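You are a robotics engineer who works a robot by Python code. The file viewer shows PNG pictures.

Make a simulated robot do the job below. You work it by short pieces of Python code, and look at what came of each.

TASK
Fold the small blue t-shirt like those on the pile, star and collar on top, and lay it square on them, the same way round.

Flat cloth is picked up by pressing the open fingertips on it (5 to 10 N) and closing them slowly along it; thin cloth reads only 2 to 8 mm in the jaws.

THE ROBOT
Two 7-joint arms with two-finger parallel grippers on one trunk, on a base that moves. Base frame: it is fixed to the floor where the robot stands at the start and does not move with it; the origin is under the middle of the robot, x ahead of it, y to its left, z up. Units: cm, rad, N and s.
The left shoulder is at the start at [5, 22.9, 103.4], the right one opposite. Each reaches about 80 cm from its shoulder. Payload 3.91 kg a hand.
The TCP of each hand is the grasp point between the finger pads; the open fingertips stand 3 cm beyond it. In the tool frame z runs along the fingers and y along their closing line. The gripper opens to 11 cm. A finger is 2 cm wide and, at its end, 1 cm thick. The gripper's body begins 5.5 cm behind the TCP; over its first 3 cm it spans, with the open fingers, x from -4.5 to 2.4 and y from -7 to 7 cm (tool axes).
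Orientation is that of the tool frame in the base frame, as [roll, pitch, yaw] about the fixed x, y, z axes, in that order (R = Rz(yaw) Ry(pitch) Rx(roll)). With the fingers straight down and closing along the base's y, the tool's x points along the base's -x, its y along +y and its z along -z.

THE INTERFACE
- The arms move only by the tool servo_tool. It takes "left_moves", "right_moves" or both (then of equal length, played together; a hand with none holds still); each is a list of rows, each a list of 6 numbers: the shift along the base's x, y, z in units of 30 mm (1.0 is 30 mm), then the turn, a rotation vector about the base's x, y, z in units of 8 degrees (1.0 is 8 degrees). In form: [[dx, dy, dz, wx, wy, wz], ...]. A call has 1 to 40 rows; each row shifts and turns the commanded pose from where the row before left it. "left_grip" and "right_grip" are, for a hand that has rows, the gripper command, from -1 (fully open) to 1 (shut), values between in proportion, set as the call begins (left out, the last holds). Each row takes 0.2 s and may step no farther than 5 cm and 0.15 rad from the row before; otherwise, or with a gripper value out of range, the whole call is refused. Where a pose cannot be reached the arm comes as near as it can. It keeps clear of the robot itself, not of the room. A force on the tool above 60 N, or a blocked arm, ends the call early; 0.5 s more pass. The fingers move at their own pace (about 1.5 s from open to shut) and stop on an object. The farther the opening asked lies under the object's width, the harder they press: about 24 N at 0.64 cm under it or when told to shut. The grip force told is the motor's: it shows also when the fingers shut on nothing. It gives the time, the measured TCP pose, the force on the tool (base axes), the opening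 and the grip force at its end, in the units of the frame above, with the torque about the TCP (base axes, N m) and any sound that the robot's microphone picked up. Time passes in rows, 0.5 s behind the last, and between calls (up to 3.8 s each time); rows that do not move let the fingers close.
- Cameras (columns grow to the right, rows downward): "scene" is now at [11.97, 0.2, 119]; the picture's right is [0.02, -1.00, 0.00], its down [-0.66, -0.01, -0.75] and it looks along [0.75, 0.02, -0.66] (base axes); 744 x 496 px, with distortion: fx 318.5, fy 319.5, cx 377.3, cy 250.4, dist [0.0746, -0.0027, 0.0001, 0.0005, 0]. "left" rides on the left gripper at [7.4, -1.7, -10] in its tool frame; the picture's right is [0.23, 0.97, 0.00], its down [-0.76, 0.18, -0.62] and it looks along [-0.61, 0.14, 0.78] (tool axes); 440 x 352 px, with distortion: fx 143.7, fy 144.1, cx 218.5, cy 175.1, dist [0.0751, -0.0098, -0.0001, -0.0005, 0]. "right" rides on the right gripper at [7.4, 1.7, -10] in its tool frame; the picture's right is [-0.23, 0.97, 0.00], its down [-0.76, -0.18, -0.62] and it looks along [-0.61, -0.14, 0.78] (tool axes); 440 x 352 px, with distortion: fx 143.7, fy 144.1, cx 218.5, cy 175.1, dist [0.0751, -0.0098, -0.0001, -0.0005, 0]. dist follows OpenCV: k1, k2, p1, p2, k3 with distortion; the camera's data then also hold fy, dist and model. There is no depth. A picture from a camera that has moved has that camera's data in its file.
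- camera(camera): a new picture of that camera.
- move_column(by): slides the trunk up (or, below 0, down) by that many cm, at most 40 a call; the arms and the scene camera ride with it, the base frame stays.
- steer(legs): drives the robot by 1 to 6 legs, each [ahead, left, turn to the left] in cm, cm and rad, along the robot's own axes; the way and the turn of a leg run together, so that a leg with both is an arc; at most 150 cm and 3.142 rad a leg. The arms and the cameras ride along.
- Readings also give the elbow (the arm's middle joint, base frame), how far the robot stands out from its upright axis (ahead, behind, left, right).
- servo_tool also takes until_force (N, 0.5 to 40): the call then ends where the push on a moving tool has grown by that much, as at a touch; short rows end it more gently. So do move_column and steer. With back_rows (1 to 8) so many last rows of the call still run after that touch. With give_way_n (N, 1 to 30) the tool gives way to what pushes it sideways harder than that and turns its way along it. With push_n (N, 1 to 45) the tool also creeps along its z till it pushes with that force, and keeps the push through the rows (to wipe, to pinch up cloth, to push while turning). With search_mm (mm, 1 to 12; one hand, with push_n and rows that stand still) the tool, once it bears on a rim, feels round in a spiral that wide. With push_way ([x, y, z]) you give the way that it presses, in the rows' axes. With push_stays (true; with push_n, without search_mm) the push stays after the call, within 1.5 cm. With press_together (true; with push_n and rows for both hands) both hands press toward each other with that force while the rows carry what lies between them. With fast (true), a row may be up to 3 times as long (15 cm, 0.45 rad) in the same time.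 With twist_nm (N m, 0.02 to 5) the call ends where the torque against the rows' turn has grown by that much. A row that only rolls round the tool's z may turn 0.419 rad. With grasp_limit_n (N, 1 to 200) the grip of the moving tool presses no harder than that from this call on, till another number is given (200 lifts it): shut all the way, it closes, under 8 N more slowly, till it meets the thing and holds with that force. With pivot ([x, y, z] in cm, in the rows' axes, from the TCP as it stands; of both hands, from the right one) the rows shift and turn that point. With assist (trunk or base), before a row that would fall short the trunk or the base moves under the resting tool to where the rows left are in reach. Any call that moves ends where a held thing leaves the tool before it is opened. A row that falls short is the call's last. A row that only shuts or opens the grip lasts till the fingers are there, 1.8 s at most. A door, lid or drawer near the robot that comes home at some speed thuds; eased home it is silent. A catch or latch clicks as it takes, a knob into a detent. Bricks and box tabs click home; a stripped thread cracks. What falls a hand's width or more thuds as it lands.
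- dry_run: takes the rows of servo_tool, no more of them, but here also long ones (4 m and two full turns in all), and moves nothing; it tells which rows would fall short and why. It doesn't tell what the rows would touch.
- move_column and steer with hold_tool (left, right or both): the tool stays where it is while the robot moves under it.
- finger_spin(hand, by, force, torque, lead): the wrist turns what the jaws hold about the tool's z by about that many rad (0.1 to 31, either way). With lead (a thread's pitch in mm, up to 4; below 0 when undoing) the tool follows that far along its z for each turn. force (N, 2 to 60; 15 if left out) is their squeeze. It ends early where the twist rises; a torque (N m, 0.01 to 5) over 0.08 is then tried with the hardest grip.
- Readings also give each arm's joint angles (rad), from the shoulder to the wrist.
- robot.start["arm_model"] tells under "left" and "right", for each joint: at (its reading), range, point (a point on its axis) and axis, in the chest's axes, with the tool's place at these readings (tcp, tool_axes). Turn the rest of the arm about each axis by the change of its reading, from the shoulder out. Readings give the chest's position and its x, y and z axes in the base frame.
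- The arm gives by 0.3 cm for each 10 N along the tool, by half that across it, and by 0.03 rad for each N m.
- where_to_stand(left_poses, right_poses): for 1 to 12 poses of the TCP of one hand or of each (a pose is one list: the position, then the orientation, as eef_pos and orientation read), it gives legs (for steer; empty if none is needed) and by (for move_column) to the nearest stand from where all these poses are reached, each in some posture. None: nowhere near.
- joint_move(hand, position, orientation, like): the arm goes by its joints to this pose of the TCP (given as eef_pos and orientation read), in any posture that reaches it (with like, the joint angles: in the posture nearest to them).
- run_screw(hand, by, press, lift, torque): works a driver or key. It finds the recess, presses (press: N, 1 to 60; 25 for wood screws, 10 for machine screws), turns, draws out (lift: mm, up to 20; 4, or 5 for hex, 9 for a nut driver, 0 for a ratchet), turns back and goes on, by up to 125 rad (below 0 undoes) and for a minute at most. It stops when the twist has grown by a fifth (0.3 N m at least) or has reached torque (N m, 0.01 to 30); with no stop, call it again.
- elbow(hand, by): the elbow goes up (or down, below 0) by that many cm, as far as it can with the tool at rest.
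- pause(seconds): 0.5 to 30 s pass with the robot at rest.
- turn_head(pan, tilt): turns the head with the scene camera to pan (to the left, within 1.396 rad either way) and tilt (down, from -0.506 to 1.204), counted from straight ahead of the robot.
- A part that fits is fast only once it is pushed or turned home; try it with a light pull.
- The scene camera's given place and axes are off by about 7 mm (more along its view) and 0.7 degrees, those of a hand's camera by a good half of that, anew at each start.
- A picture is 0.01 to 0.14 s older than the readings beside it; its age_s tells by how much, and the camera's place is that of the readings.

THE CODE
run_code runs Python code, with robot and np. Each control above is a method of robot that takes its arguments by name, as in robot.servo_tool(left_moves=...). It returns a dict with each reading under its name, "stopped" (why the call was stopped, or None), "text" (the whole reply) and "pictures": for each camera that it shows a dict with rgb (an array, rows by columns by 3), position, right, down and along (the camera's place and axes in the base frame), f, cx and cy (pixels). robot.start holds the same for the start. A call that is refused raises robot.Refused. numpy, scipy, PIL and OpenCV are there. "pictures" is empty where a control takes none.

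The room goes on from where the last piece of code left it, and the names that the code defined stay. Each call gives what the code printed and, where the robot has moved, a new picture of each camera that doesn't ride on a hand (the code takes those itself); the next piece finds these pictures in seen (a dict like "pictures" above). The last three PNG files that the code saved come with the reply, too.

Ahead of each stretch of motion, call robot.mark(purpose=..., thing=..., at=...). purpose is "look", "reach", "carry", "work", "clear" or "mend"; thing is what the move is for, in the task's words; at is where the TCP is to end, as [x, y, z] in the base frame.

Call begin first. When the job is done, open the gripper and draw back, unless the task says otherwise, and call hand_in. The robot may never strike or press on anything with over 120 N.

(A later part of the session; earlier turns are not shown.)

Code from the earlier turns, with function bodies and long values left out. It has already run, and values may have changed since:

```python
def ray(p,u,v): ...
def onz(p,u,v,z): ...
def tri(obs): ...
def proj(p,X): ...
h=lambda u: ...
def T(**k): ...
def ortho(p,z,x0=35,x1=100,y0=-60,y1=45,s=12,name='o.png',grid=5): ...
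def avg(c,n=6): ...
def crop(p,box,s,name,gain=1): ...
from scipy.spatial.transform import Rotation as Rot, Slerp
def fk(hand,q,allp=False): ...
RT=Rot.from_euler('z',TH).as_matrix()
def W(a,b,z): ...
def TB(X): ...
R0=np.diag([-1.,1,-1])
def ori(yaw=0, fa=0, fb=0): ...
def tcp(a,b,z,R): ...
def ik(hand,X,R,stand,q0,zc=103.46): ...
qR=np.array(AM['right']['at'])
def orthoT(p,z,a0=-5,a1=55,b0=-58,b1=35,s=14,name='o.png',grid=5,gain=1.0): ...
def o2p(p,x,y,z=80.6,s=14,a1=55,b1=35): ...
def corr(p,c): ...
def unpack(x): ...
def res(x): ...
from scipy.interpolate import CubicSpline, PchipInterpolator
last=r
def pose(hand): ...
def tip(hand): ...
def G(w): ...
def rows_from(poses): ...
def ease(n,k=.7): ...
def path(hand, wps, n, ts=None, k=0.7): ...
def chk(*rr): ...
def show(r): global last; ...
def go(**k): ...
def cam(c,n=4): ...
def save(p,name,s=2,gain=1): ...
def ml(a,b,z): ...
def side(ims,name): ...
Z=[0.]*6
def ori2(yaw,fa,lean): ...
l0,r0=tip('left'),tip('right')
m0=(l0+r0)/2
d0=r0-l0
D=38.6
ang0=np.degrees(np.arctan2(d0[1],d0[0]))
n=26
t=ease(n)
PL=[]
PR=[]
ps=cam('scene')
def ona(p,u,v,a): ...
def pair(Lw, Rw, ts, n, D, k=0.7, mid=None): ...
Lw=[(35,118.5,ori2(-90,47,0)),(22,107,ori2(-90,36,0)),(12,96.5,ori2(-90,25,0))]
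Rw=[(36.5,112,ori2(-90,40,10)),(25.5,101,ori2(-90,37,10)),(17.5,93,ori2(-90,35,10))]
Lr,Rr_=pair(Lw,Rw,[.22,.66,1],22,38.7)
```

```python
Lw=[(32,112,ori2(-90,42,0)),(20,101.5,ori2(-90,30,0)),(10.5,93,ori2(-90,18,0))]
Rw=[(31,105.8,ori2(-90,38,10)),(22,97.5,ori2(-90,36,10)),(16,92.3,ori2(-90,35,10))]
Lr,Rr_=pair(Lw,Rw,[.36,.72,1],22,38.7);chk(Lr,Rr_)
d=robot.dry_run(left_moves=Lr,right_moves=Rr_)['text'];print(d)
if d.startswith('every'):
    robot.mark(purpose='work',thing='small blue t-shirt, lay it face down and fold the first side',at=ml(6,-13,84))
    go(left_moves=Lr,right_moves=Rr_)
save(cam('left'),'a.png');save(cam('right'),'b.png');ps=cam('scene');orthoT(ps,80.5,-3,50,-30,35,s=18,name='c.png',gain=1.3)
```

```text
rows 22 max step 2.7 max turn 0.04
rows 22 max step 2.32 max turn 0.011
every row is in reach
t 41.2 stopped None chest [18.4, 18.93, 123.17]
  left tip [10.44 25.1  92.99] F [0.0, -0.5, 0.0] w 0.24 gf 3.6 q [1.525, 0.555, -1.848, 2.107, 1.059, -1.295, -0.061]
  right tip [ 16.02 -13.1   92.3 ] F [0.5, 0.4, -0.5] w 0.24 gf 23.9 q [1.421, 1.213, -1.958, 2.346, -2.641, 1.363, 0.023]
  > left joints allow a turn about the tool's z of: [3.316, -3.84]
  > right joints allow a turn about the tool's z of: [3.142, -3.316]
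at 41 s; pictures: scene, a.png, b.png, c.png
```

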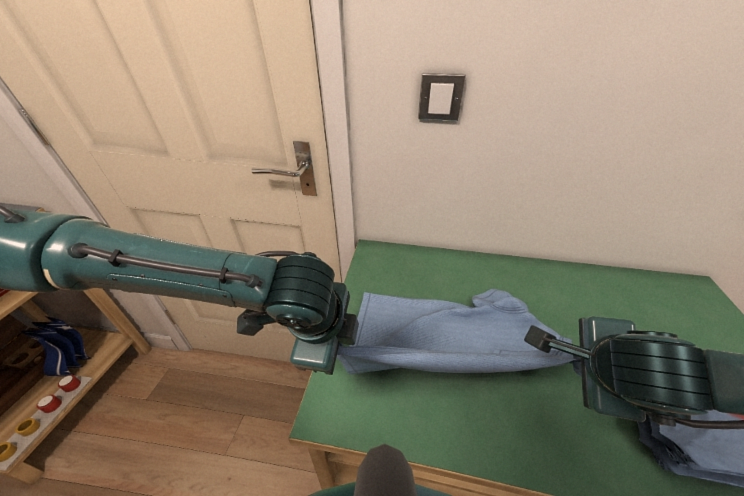

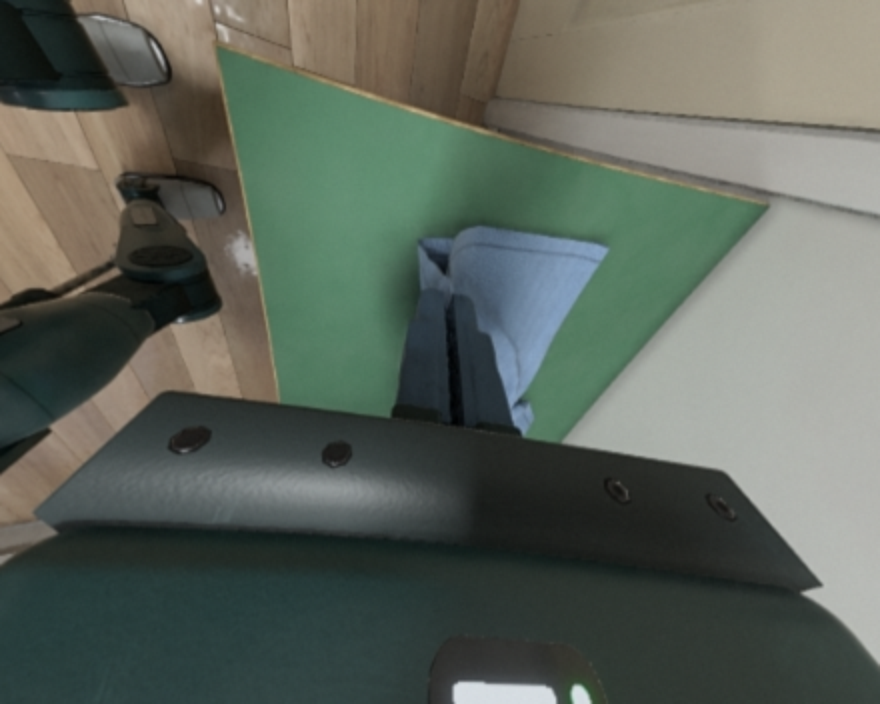

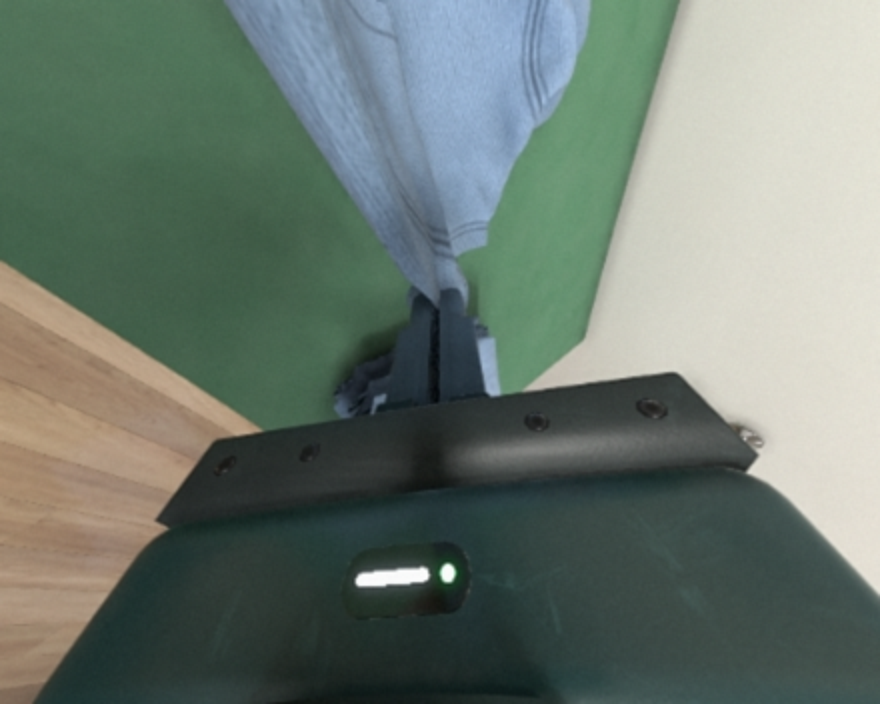

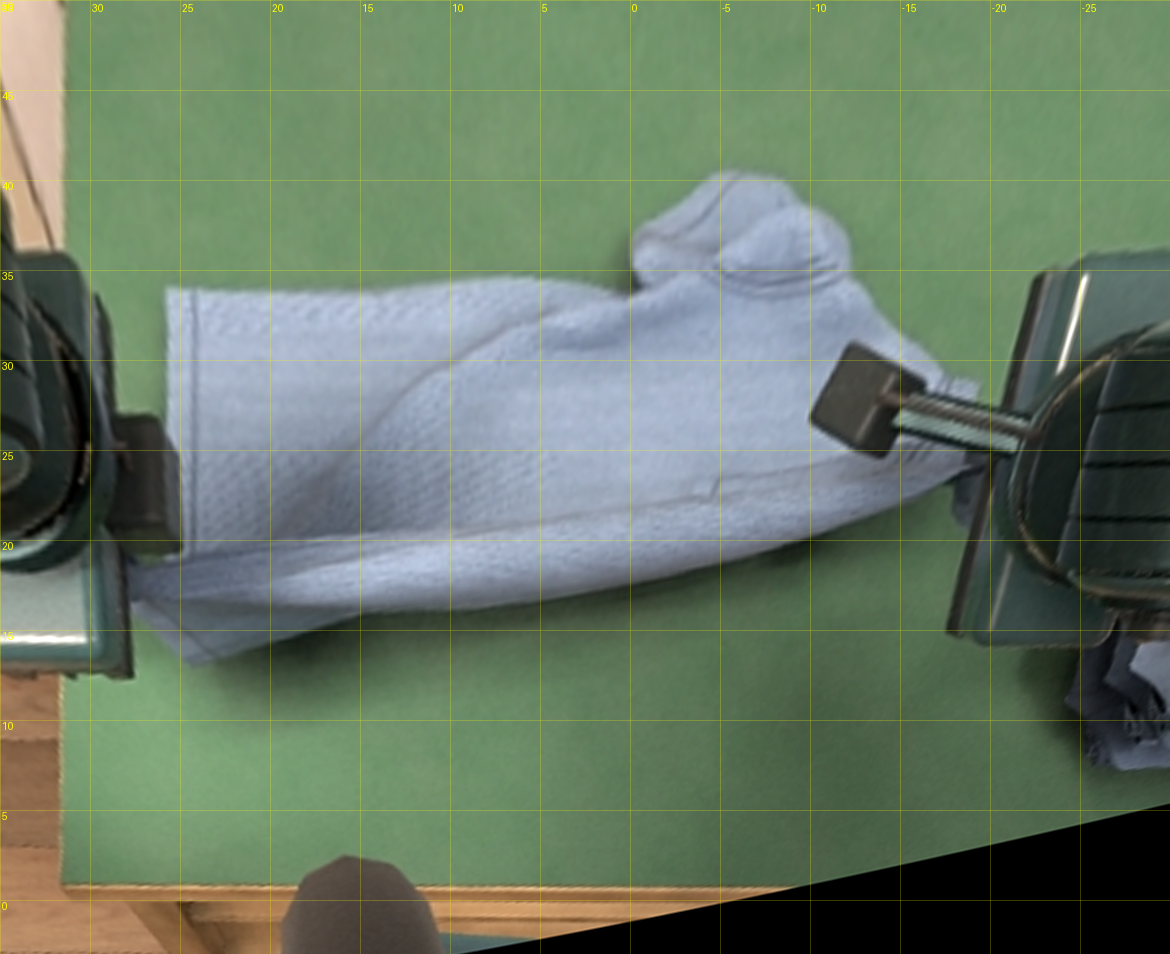

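```python
Lw=[(4.5,88.3,ori2(-90,18,0)),(0,85,ori2(-90,15,0)),(2.5,86,ori2(-90,5,0)),(7.5,85.6,ori2(-90,-10,0)),(11.5,81.8,ori2(-90,-20,0))]
Rw=[(14,90.3,ori2(-90,35,10)),(12.6,88.4,ori2(-90,35,10)),(11.2,86.7,ori2(-90,34,10)),(8.8,84.1,ori2(-90,33,10)),(6.6,81.7,ori2(-90,32,10))]
Lr,Rr_=pair(Lw,Rw,[.22,.44,.58,.78,1],22,38.5,k=.4);chk(Lr,Rr_)
d=robot.dry_run(left_moves=Lr,right_moves=Rr_)['text'];print(d)
if d.startswith('every'):
    go(left_moves=Lr,right_moves=Rr_)
    save(cam('left'),'a.png');save(cam('right'),'b.png');ps=cam('scene');orthoT(ps,80.5,-3,50,-30,35,s=18,name='c.png',gain=1.3)
```

```text
rows 22 max step 1.68 max turn 0.071
rows 22 max step 0.98 max turn 0.007
right hand would fall short: row 14, 16, 18, 21 (row 14: joint 3, 5 at its end (1 is at the shoulder); short by 0.6 cm and 0.0 rad; another posture of the arm reaches the last pose; with assist the robot looks for a place from which the rows are in reach)
at 41 s; pictures: scene
```

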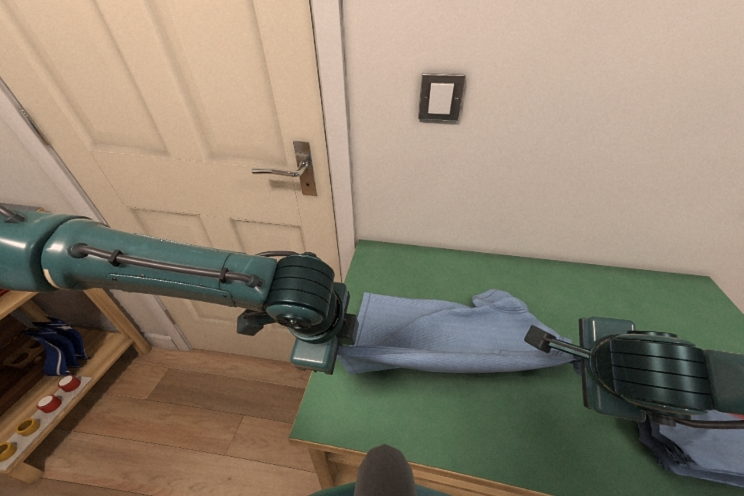

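```python
for fa,ln,yw in [(32,20,-90),(28,10,-90),(28,20,-90),(32,0,-90),(24,10,-90),(24,20,-90),(20,15,-90)]:
    f=lambda s:ori2(-90+(yw+90)*s,35+(fa-35)*s,10+(ln-10)*s)
    Rw=[(14,90.3,f(.25)),(12.6,88.4,f(.5)),(11.2,86.7,f(.65)),(8.8,84.1,f(.85)),(6.6,81.7,f(1))]
    Lr,Rr_=pair(Lw,Rw,[.22,.44,.58,.78,1],22,38.5,k=.4)
    print(fa,ln,robot.dry_run(left_moves=Lr,right_moves=Rr_)['text'][:150])
```

```text
32 20 every row is in reach
28 10 right hand would fall short: row 22 (row 22: joint 3, 5 at its end (1 is at the shoulder); short by 0.6 cm and 0.017 rad; another posture of the arm r
28 20 every row is in reach
32 0 right hand would fall short: row 13, 14, 16, 18, 20 (row 13: joint 5 at its end (1 is at the shoulder); short by 1.0 cm and 0.017 rad; another posture
24 10 every row is in reach
24 20 every row is in reach
20 15 every row is in reach
at 41 s; pictures: scene
```

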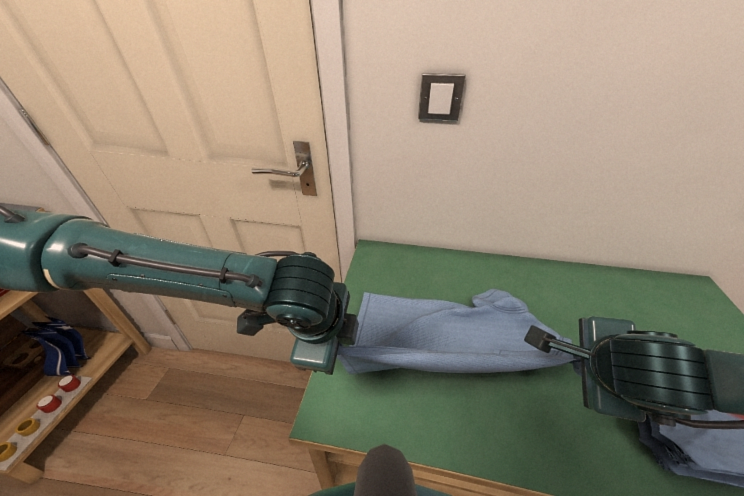

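```python
f=lambda s:ori2(-90,35-5*s,10+12*s)
Rw=[(14,90.3,f(.25)),(12.6,88.4,f(.5)),(11.2,86.7,f(.65)),(8.8,84.1,f(.85)),(6.6,81.9,f(1))]
Lr,Rr_=pair(Lw,Rw,[.22,.44,.58,.78,1],22,38.5,k=.4)
d=robot.dry_run(left_moves=Lr,right_moves=Rr_)['text'];print(d)
if d.startswith('every'):
    go(left_moves=Lr,right_moves=Rr_)
    save(cam('left'),'a.png');save(cam('right'),'b.png');ps=cam('scene');orthoT(ps,80.5,-3,50,-30,35,s=18,name='c.png',gain=1.3)
```

```text
every row is in reach
t 46.3 stopped None chest [18.39, 18.93, 123.46]
  left tip [11.55 25.01 81.85] F [-0.1, -0.2, -0.1] w 0.24 gf 3.5 q [1.29, 0.264, -1.836, 1.257, 1.677, -1.396, -0.737]
  right tip [  6.55 -13.13  81.84] F [1.0, 0.4, -0.5] w 0.24 gf 23.9 q [1.089, 0.939, -2.094, 2.26, -2.847, 1.644, 0.365]
  > left joints allow a turn about the tool's z of: [2.269, -3.665]
  > right joints allow a turn about the tool's z of: [2.618, -3.665]
at 46 s; pictures: scene, a.png, b.png, c.png
```

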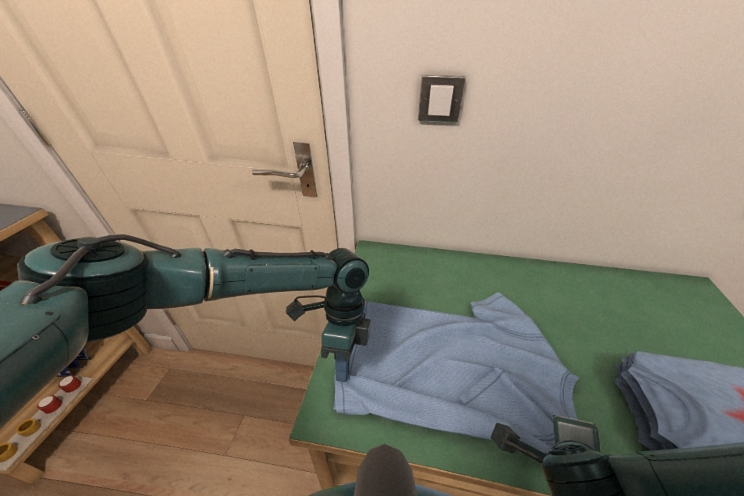

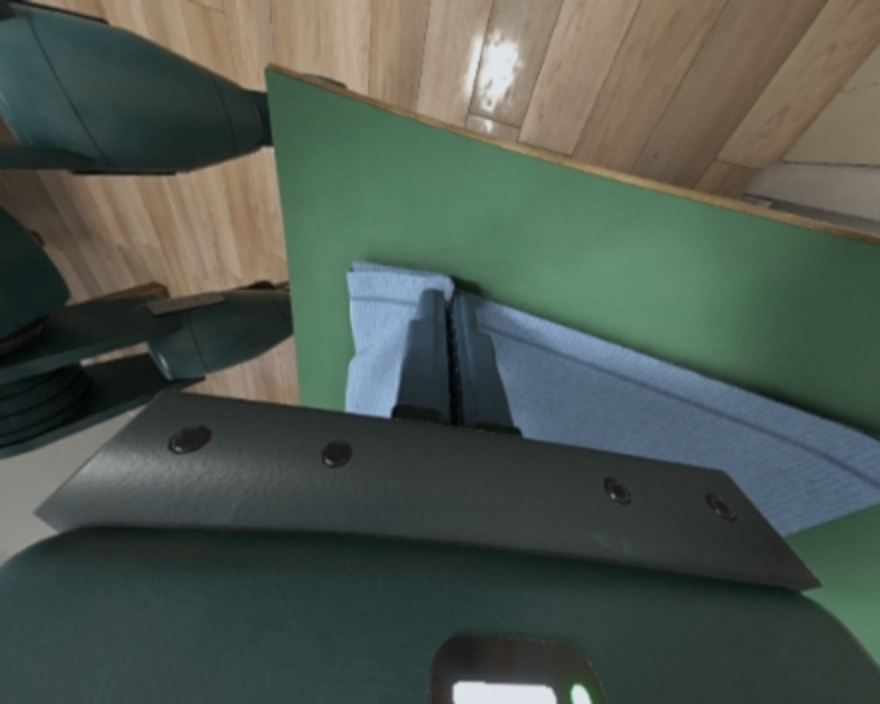

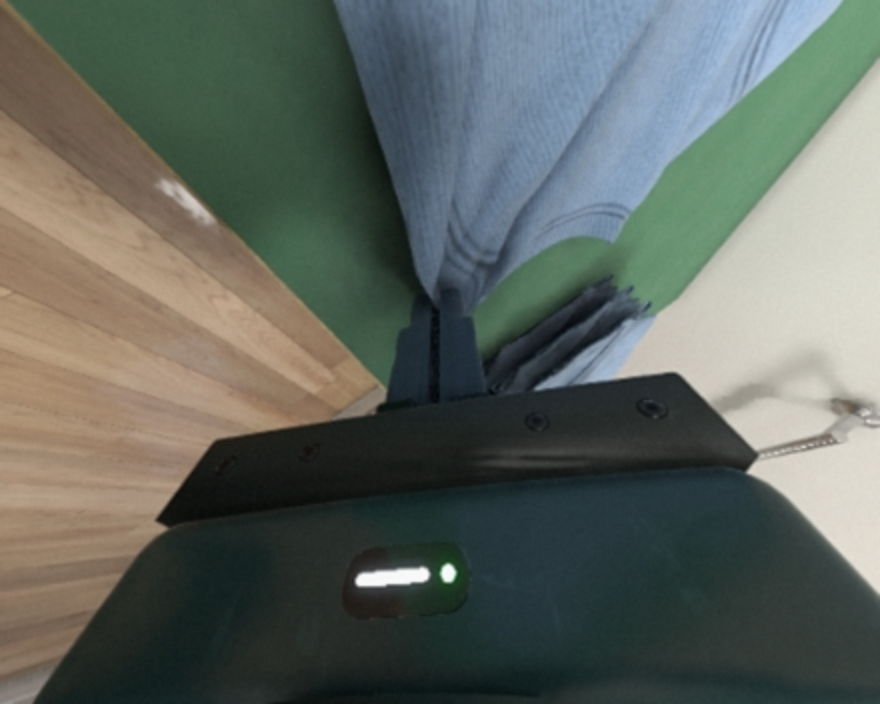

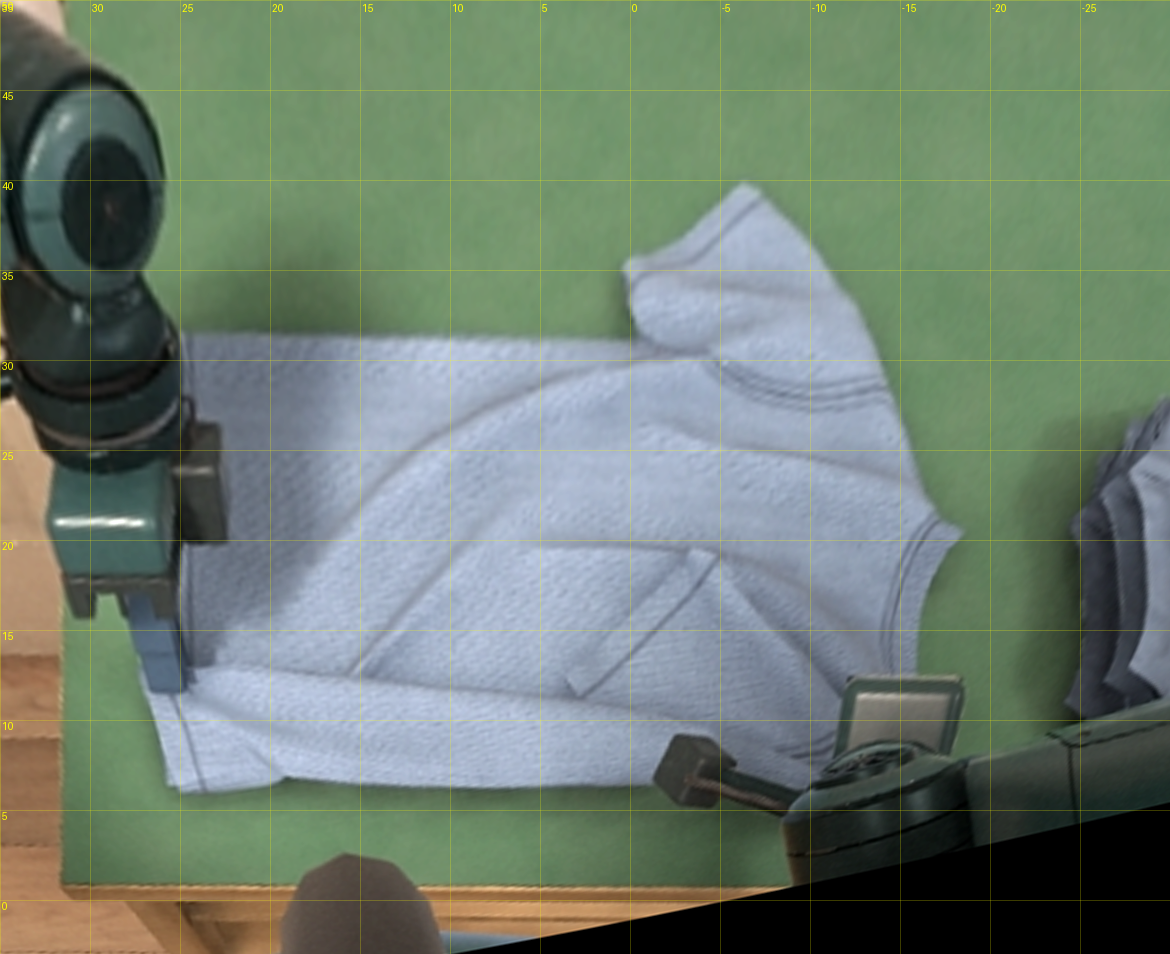

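```python
lt,rt=tip('left'),tip('right')
RL=ori2(-90,0,0);RR=ori(0,25)
Lr=[Z]*2+path('left',[(12.6,25,84.6,ori2(-90,-17,0)),(19,24.8,92,ori2(-90,-6,0)),(27,24.5,96,RL)],16,ts=[.18,.58,1])
Rr_=[Z]*2+path('right',[(5.3,-12.5,84.6,ori2(-90,26,22)),(17,-10,93,ori2(-55,18,20)),(36,-6.6,96,RR)],16,ts=[.18,.58,1])
chk(Lr,Rr_)
print(robot.dry_run(left_moves=Lr,right_moves=Rr_)['text'])
st=(*TB(last['chest position'])[:2],8.5)
for zc in (111.5,108):
    print(zc,*ik('left',tcp(29.9,24.5,80.2,RL),RL,st,np.array(last['left_joint angles']),zc))
    print(zc,*ik('right',tcp(37.8,-6.6,80.8,RR),RR,st,qR,zc))
    print(zc,*ik('right',tcp(10.5,-6.6,82,RR),RR,st,qR,zc))
```

```text
rows 18 max step 2.23 max turn 0.042
rows 18 max step 3.88 max turn 0.198
every row is in reach
111.5 [ 1.47  0.   -1.76  0.69  1.65 -1.37 -1.03] 0.002608807887905507 [  3.62  37.91 107.99] [ 29.89  24.5  102.2 ]
111.5 [ 1.53  0.72 -1.85  1.35 -1.9   0.97 -2.2 ] 0.0012917107248630194 [  6.73 -25.22 109.84] [ 28.5   -6.6  100.74]
111.5 [ 1.46  1.16 -1.89  2.46 -2.38  1.34 -1.54] 0.21525393250293212 [ -2.5  -35.43 109.29] [  1.43  -6.56 101.89]
108 [ 1.53  0.03 -1.74  0.74  1.67 -1.42 -1.01] 0.0022088865190822964 [  3.7   38.65 106.37] [ 29.89  24.5  102.2 ]
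108 [ 1.59  0.74 -1.83  1.38 -1.87  1.04 -2.22] 0.00118347837043077 [  6.47 -25.77 107.85] [ 28.5   -6.6  100.74]
108 [ 1.52  1.17 -1.8   2.46 -2.22  1.39 -1.61] 1.264639133346516 [ -2.54 -35.53 106.87] [  2.6   -6.35 101.8 ]
at 46 s; pictures: scene
```

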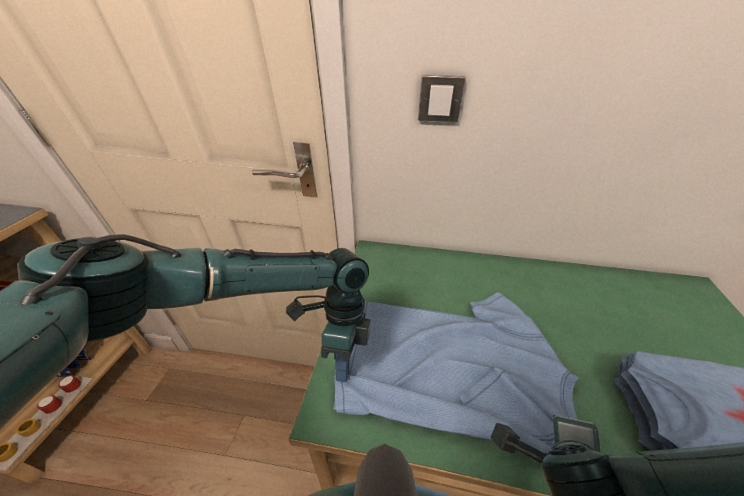

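```python
Lr=[Z]*2+path('left',[(12.6,25,84.6,ori2(-90,-17,0)),(19,24.8,91,ori2(-90,-6,0)),(27.5,24.5,94,RL)],21,ts=[.17,.58,1],k=.5)
Rr_=[Z]*2+path('right',[(5.3,-12.5,84.6,ori2(-90,26,22)),(18,-10,92,ori2(-48,16,21)),(36,-6.6,94,RR)],21,ts=[.17,.58,1],k=.5)
chk(Lr,Rr_)
d=robot.dry_run(left_moves=Lr,right_moves=Rr_)['text'];print(d)
if d.startswith('every'):
    robot.mark(purpose='reach',thing='small blue t-shirt, far hem corner and far sleeve',at=ml(30,24.5,83.2))
    go(left_moves=Lr,right_moves=Rr_,left_grip=G(3.1),right_grip=G(3.4),grasp_limit_n=200)
    ps=cam('scene');orthoT(ps,80.5,-3,50,-30,35,s=18,name='c.png',gain=1.3)
    orthoT(cam('left'),80.5,0,40,0,35,s=18,name='a.png');orthoT(cam('right'),80.5,10,50,-25,15,s=18,name='b.png')
```

```text
rows 23 max step 1.39 max turn 0.029
rows 23 max step 2.73 max turn 0.122
every row is in reach
t 52.0 stopped None chest [18.36, 18.93, 123.72]
  left tip [27.43 24.48 93.94] F [-0.1, -0.1, -0.3] w 3.14 gf 0.1 q [1.494, 0.115, -1.721, 0.939, 1.599, -1.401, -0.892]
  right tip [36.03 -6.59 93.99] F [0.1, 0.3, -0.3] w 3.43 gf 0.0 q [1.658, 0.737, -2.026, 1.45, -1.847, 0.918, -2.117]
  > left joints allow a turn about the tool's z of: [2.094, -3.84]
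  > right joints allow a turn about the tool's z of: [5.236, -0.873]
at 52 s; pictures: scene, c.png, a.png, b.png
```

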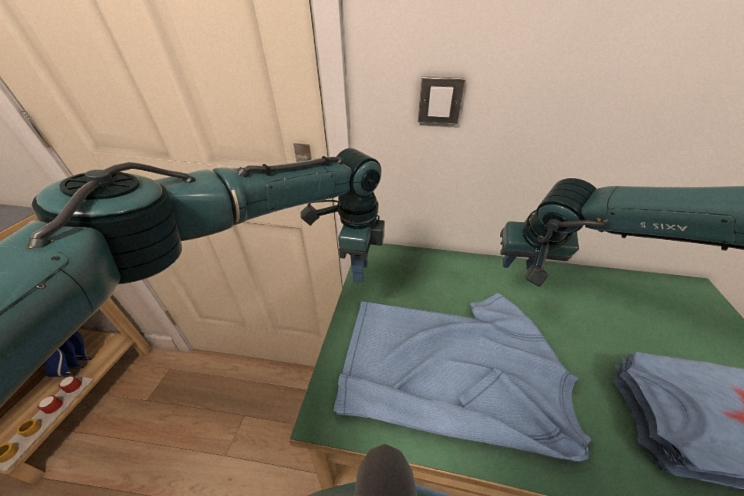

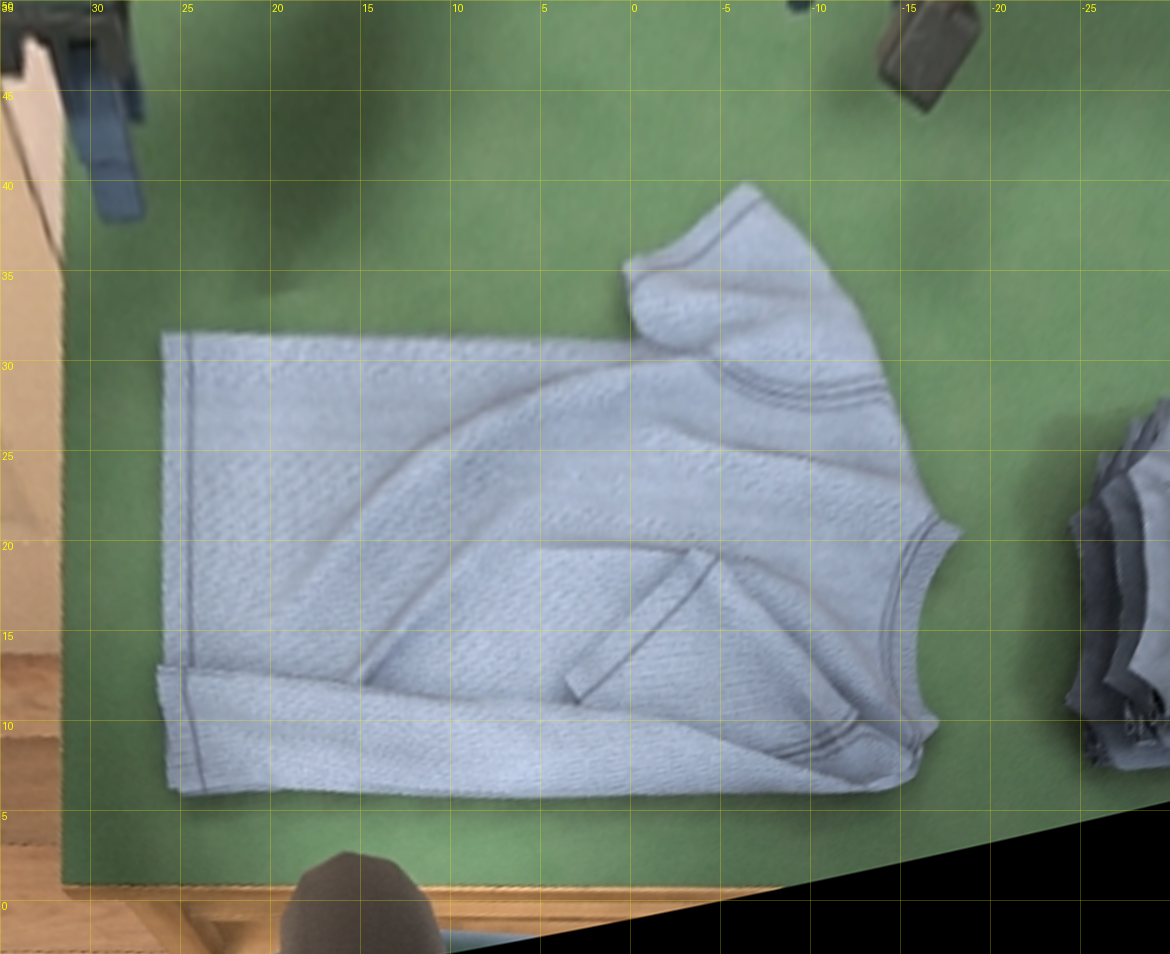

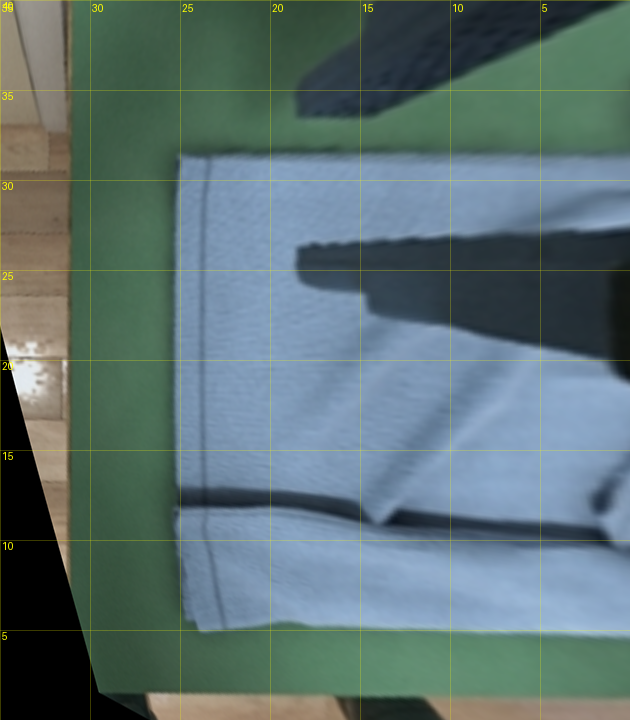

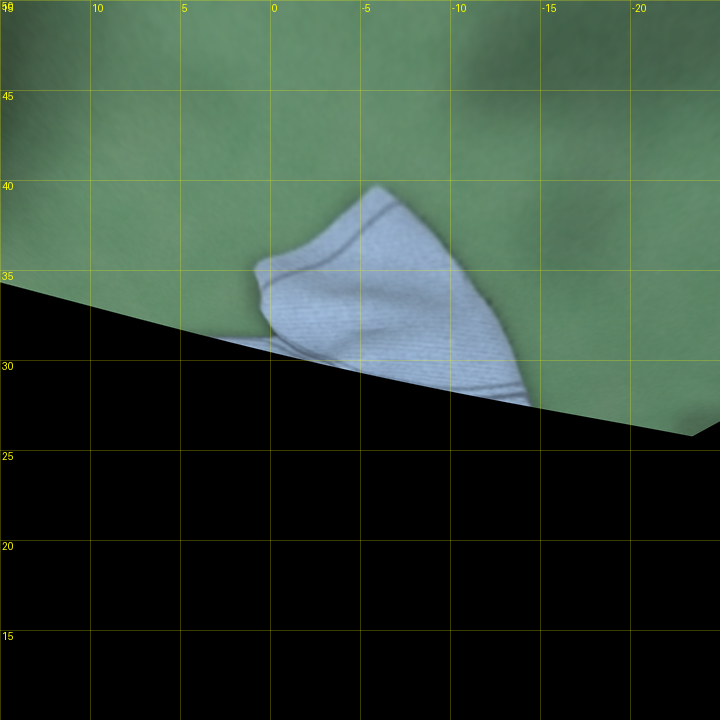

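```python
show(robot.move_column(by=-10))
Lr=path('left',[(29.7,23.8,82.4,RL)],3)+[Z]*6
Rr_=path('right',[(37.6,-6.5,82.8,RR)],3)+[Z]*6
d=robot.dry_run(left_moves=Lr+[[0,0,-.8,0,0,0]],right_moves=Rr_+[[0,0,-.8,0,0,0]])['text'];print(d)
if d.startswith('every'):
    go(left_moves=Lr,right_moves=Rr_,push_n=7,push_way=[0,0,-1])
crop(cam('left'),(130,90,310,230),6,'a.png');crop(cam('right'),(130,90,310,230),6,'b.png')
```

```text
t 53.7 stopped None chest [18.38, 18.95, 113.35]
  left tip [27.46 24.56 84.08] F [0.0, 0.2, 0.0] w 3.14 gf 0.1 q [1.51, 0.119, -1.735, 0.944, 1.618, -1.4, -0.888]
  right tip [36.01 -6.56 84.14] F [0.3, 0.1, -0.4] w 3.43 gf 0.0 q [1.681, 0.737, -2.046, 1.459, -1.834, 0.916, -2.112]
every row is in reach
t 55.9 stopped None chest [18.3, 18.96, 113.39]
  left tip [29.68 23.83 80.05] F [0.7, -0.4, 5.2] w 3.12 gf 0.0 q [1.415, -0.024, -1.724, 0.646, 1.6, -1.356, -1.038]
  right tip [37.65 -6.48 80.96] F [-0.9, -0.8, 6.7] w 3.43 gf 0.1 q [1.597, 0.675, -2.04, 1.33, -1.833, 0.852, -2.149]
  > left joints allow a turn about the tool's z of: [1.92, -4.014]
  > right joints allow a turn about the tool's z of: [5.411, -0.873]
at 56 s; pictures: scene, a.png, b.png
```

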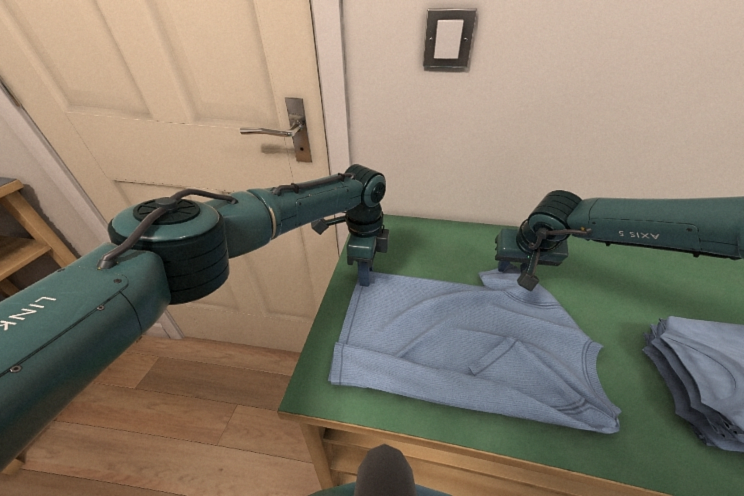

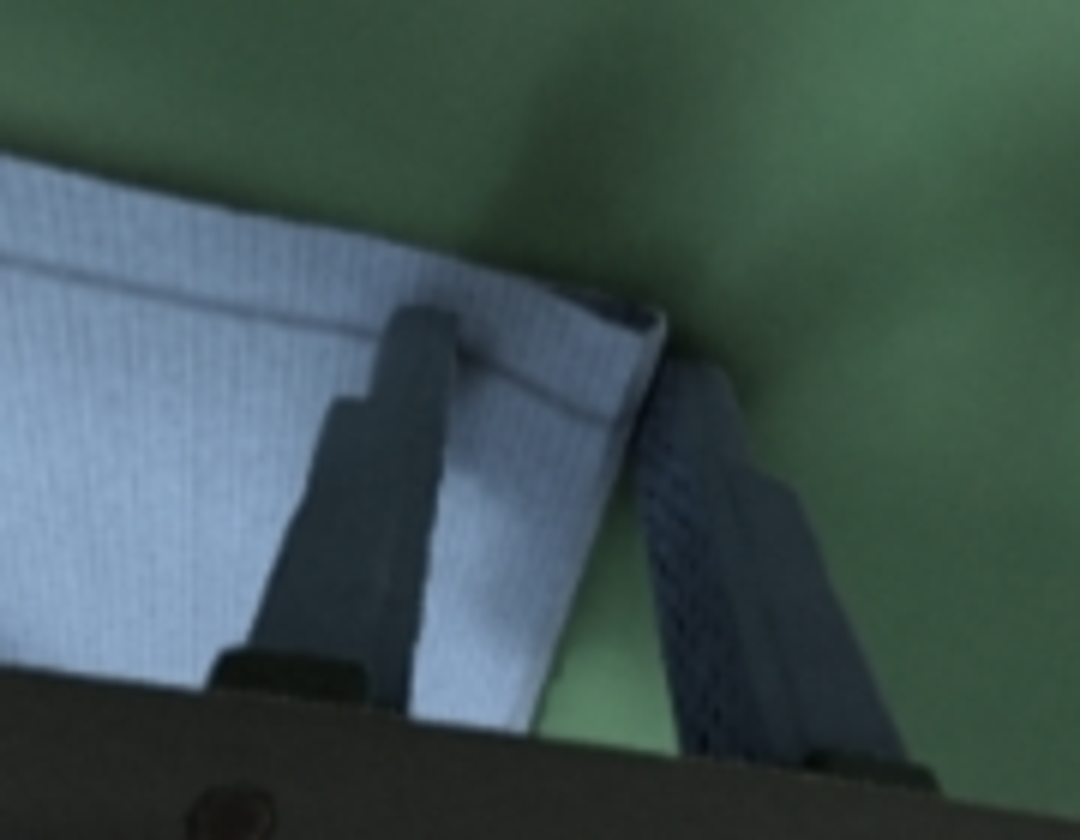

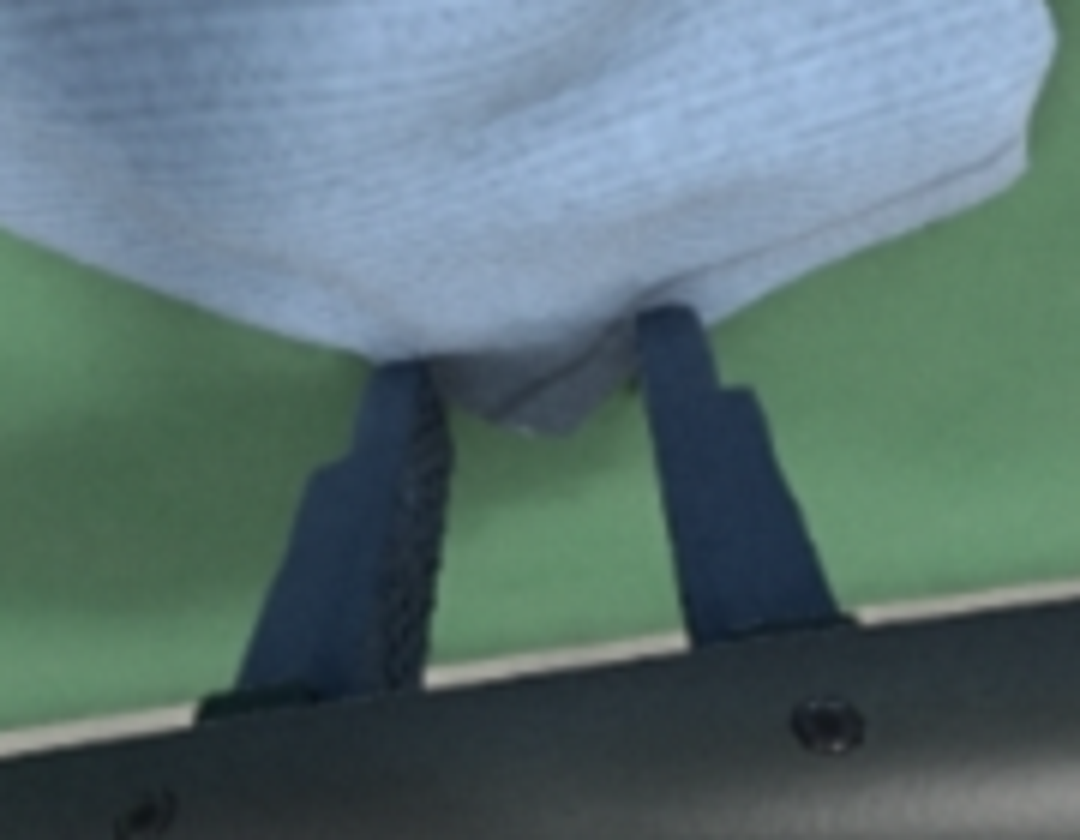

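```python
go(left_moves=[Z]*9,right_moves=[Z]*9,left_grip=1,right_grip=1,push_n=7,push_way=[0,0,-1],grasp_limit_n=24)
crop(cam('left'),(130,90,310,230),6,'a.png');crop(cam('right'),(130,90,310,230),6,'b.png')
ps=cam('scene');orthoT(ps,80.5,-3,50,-30,35,s=18,name='c.png',gain=1.3)
```

```text
t 62.7 stopped None chest [18.26, 18.98, 113.37]
  left tip [29.61 23.78 80.07] F [-2.1, 0.4, 7.1] w 0.26 gf 24.2 q [1.415, -0.023, -1.723, 0.648, 1.599, -1.356, -1.037]
  right tip [37.62 -6.35 80.97] F [0.0, 1.7, 7.0] w 0.43 gf 6.9 q [1.597, 0.672, -2.04, 1.33, -1.836, 0.852, -2.15]
  > left joints allow a turn about the tool's z of: [1.92, -4.014]
  > right joints allow a turn about the tool's z of: [5.411, -0.873]
at 63 s; pictures: scene, a.png, b.png, c.png
```

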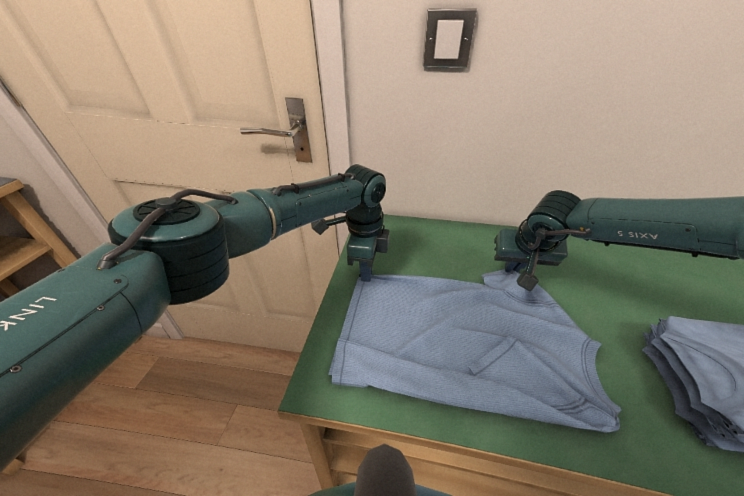

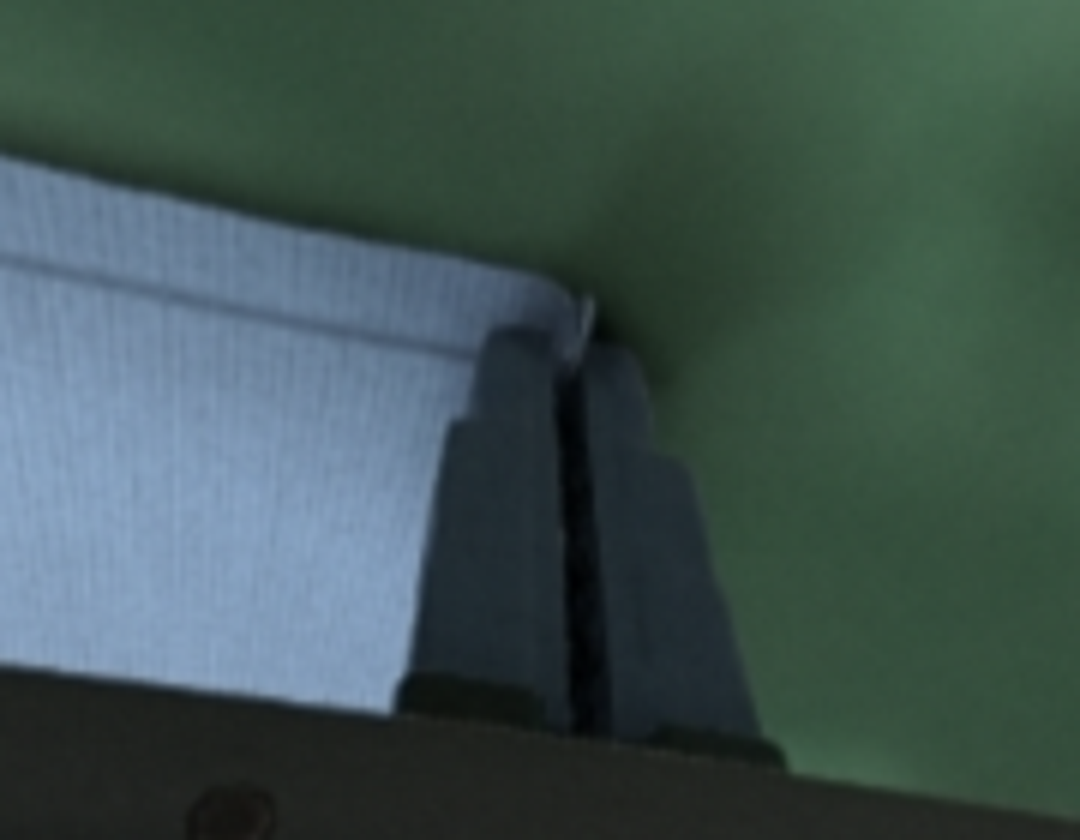

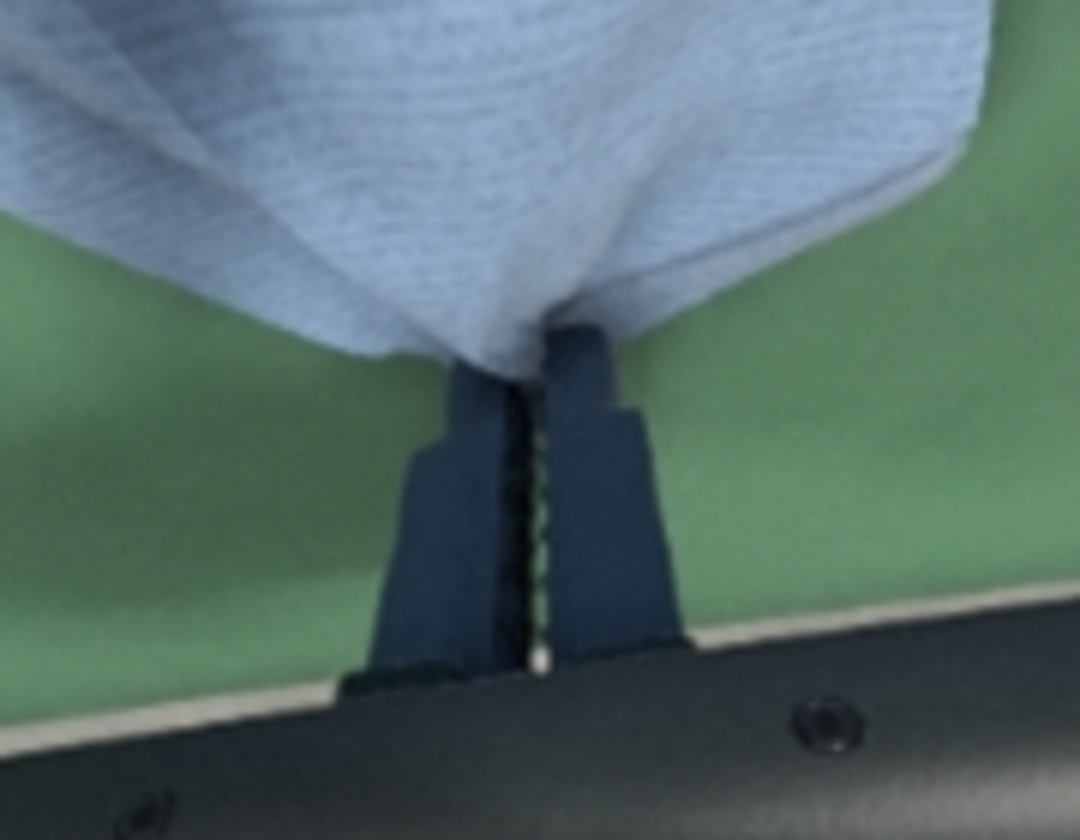

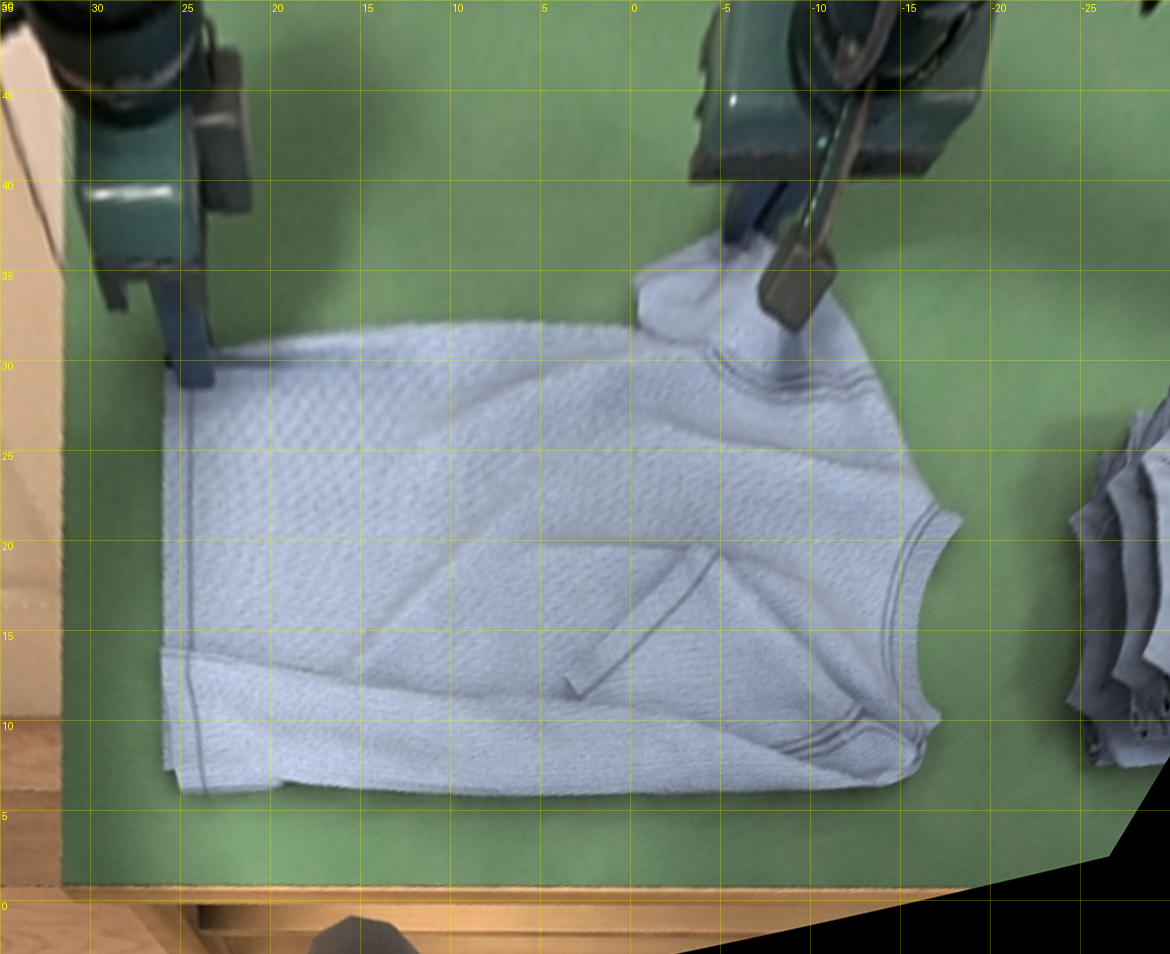

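```python
lt,rt=tip('left'),tip('right');n=20;PL=[];PR=[]
for s in ease(n,.6):
    ph=np.pi*s;c=(1-np.cos(ph))/2
    Ra=ori2(-90,28*s,0);Rb=ori(0,25-7*s)
    PL.append((tcp(lt[0]+(18.0-lt[0])*c,lt[1]+.2*s,lt[2]+5.2*np.sin(ph)+2.3*s,Ra),Ra))
    PR.append((tcp(rt[0]+(11.8-rt[0])*c,rt[1]-.6*s,rt[2]+11*np.sin(ph)+2.3*s,Rb),Rb))
PL[0]=pose('left');PR[0]=pose('right')
Lr,Rr_=rows_from(PL),rows_from(PR);chk(Lr,Rr_)
d=robot.dry_run(left_moves=Lr,right_moves=Rr_)['text'];print(d)
if d.startswith('every'):
    robot.mark(purpose='work',thing='small blue t-shirt, fold the second side',at=ml(11,-7,85))
    go(left_moves=Lr,right_moves=Rr_)
    save(cam('left'),'a.png');save(cam('right'),'b.png');ps=cam('scene');orthoT(ps,80.8,-3,40,-30,35,s=18,name='c.png',gain=1.3)
```

```text
rows 20 max step 1.33 max turn 0.033
rows 20 max step 2.7 max turn 0.009
every row is in reach
t 67.2 stopped None chest [18.37, 18.93, 113.54]
  left tip [18.1  23.95 81.95] F [0.0, -0.4, 0.5] w 0.24 gf 23.9 q [1.524, 0.442, -1.918, 1.901, 0.887, -1.182, -0.038]
  right tip [11.81 -7.11 82.85] F [0.2, 0.4, 0.0] w 0.41 gf 6.6 q [1.742, 1.093, -2.166, 2.342, -2.166, 1.178, -1.592]
  > left joints allow a turn about the tool's z of: [3.316, -4.189]
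  > right joints allow a turn about the tool's z of: [4.712, -1.571]
at 67 s; pictures: scene, a.png, b.png, c.png
```

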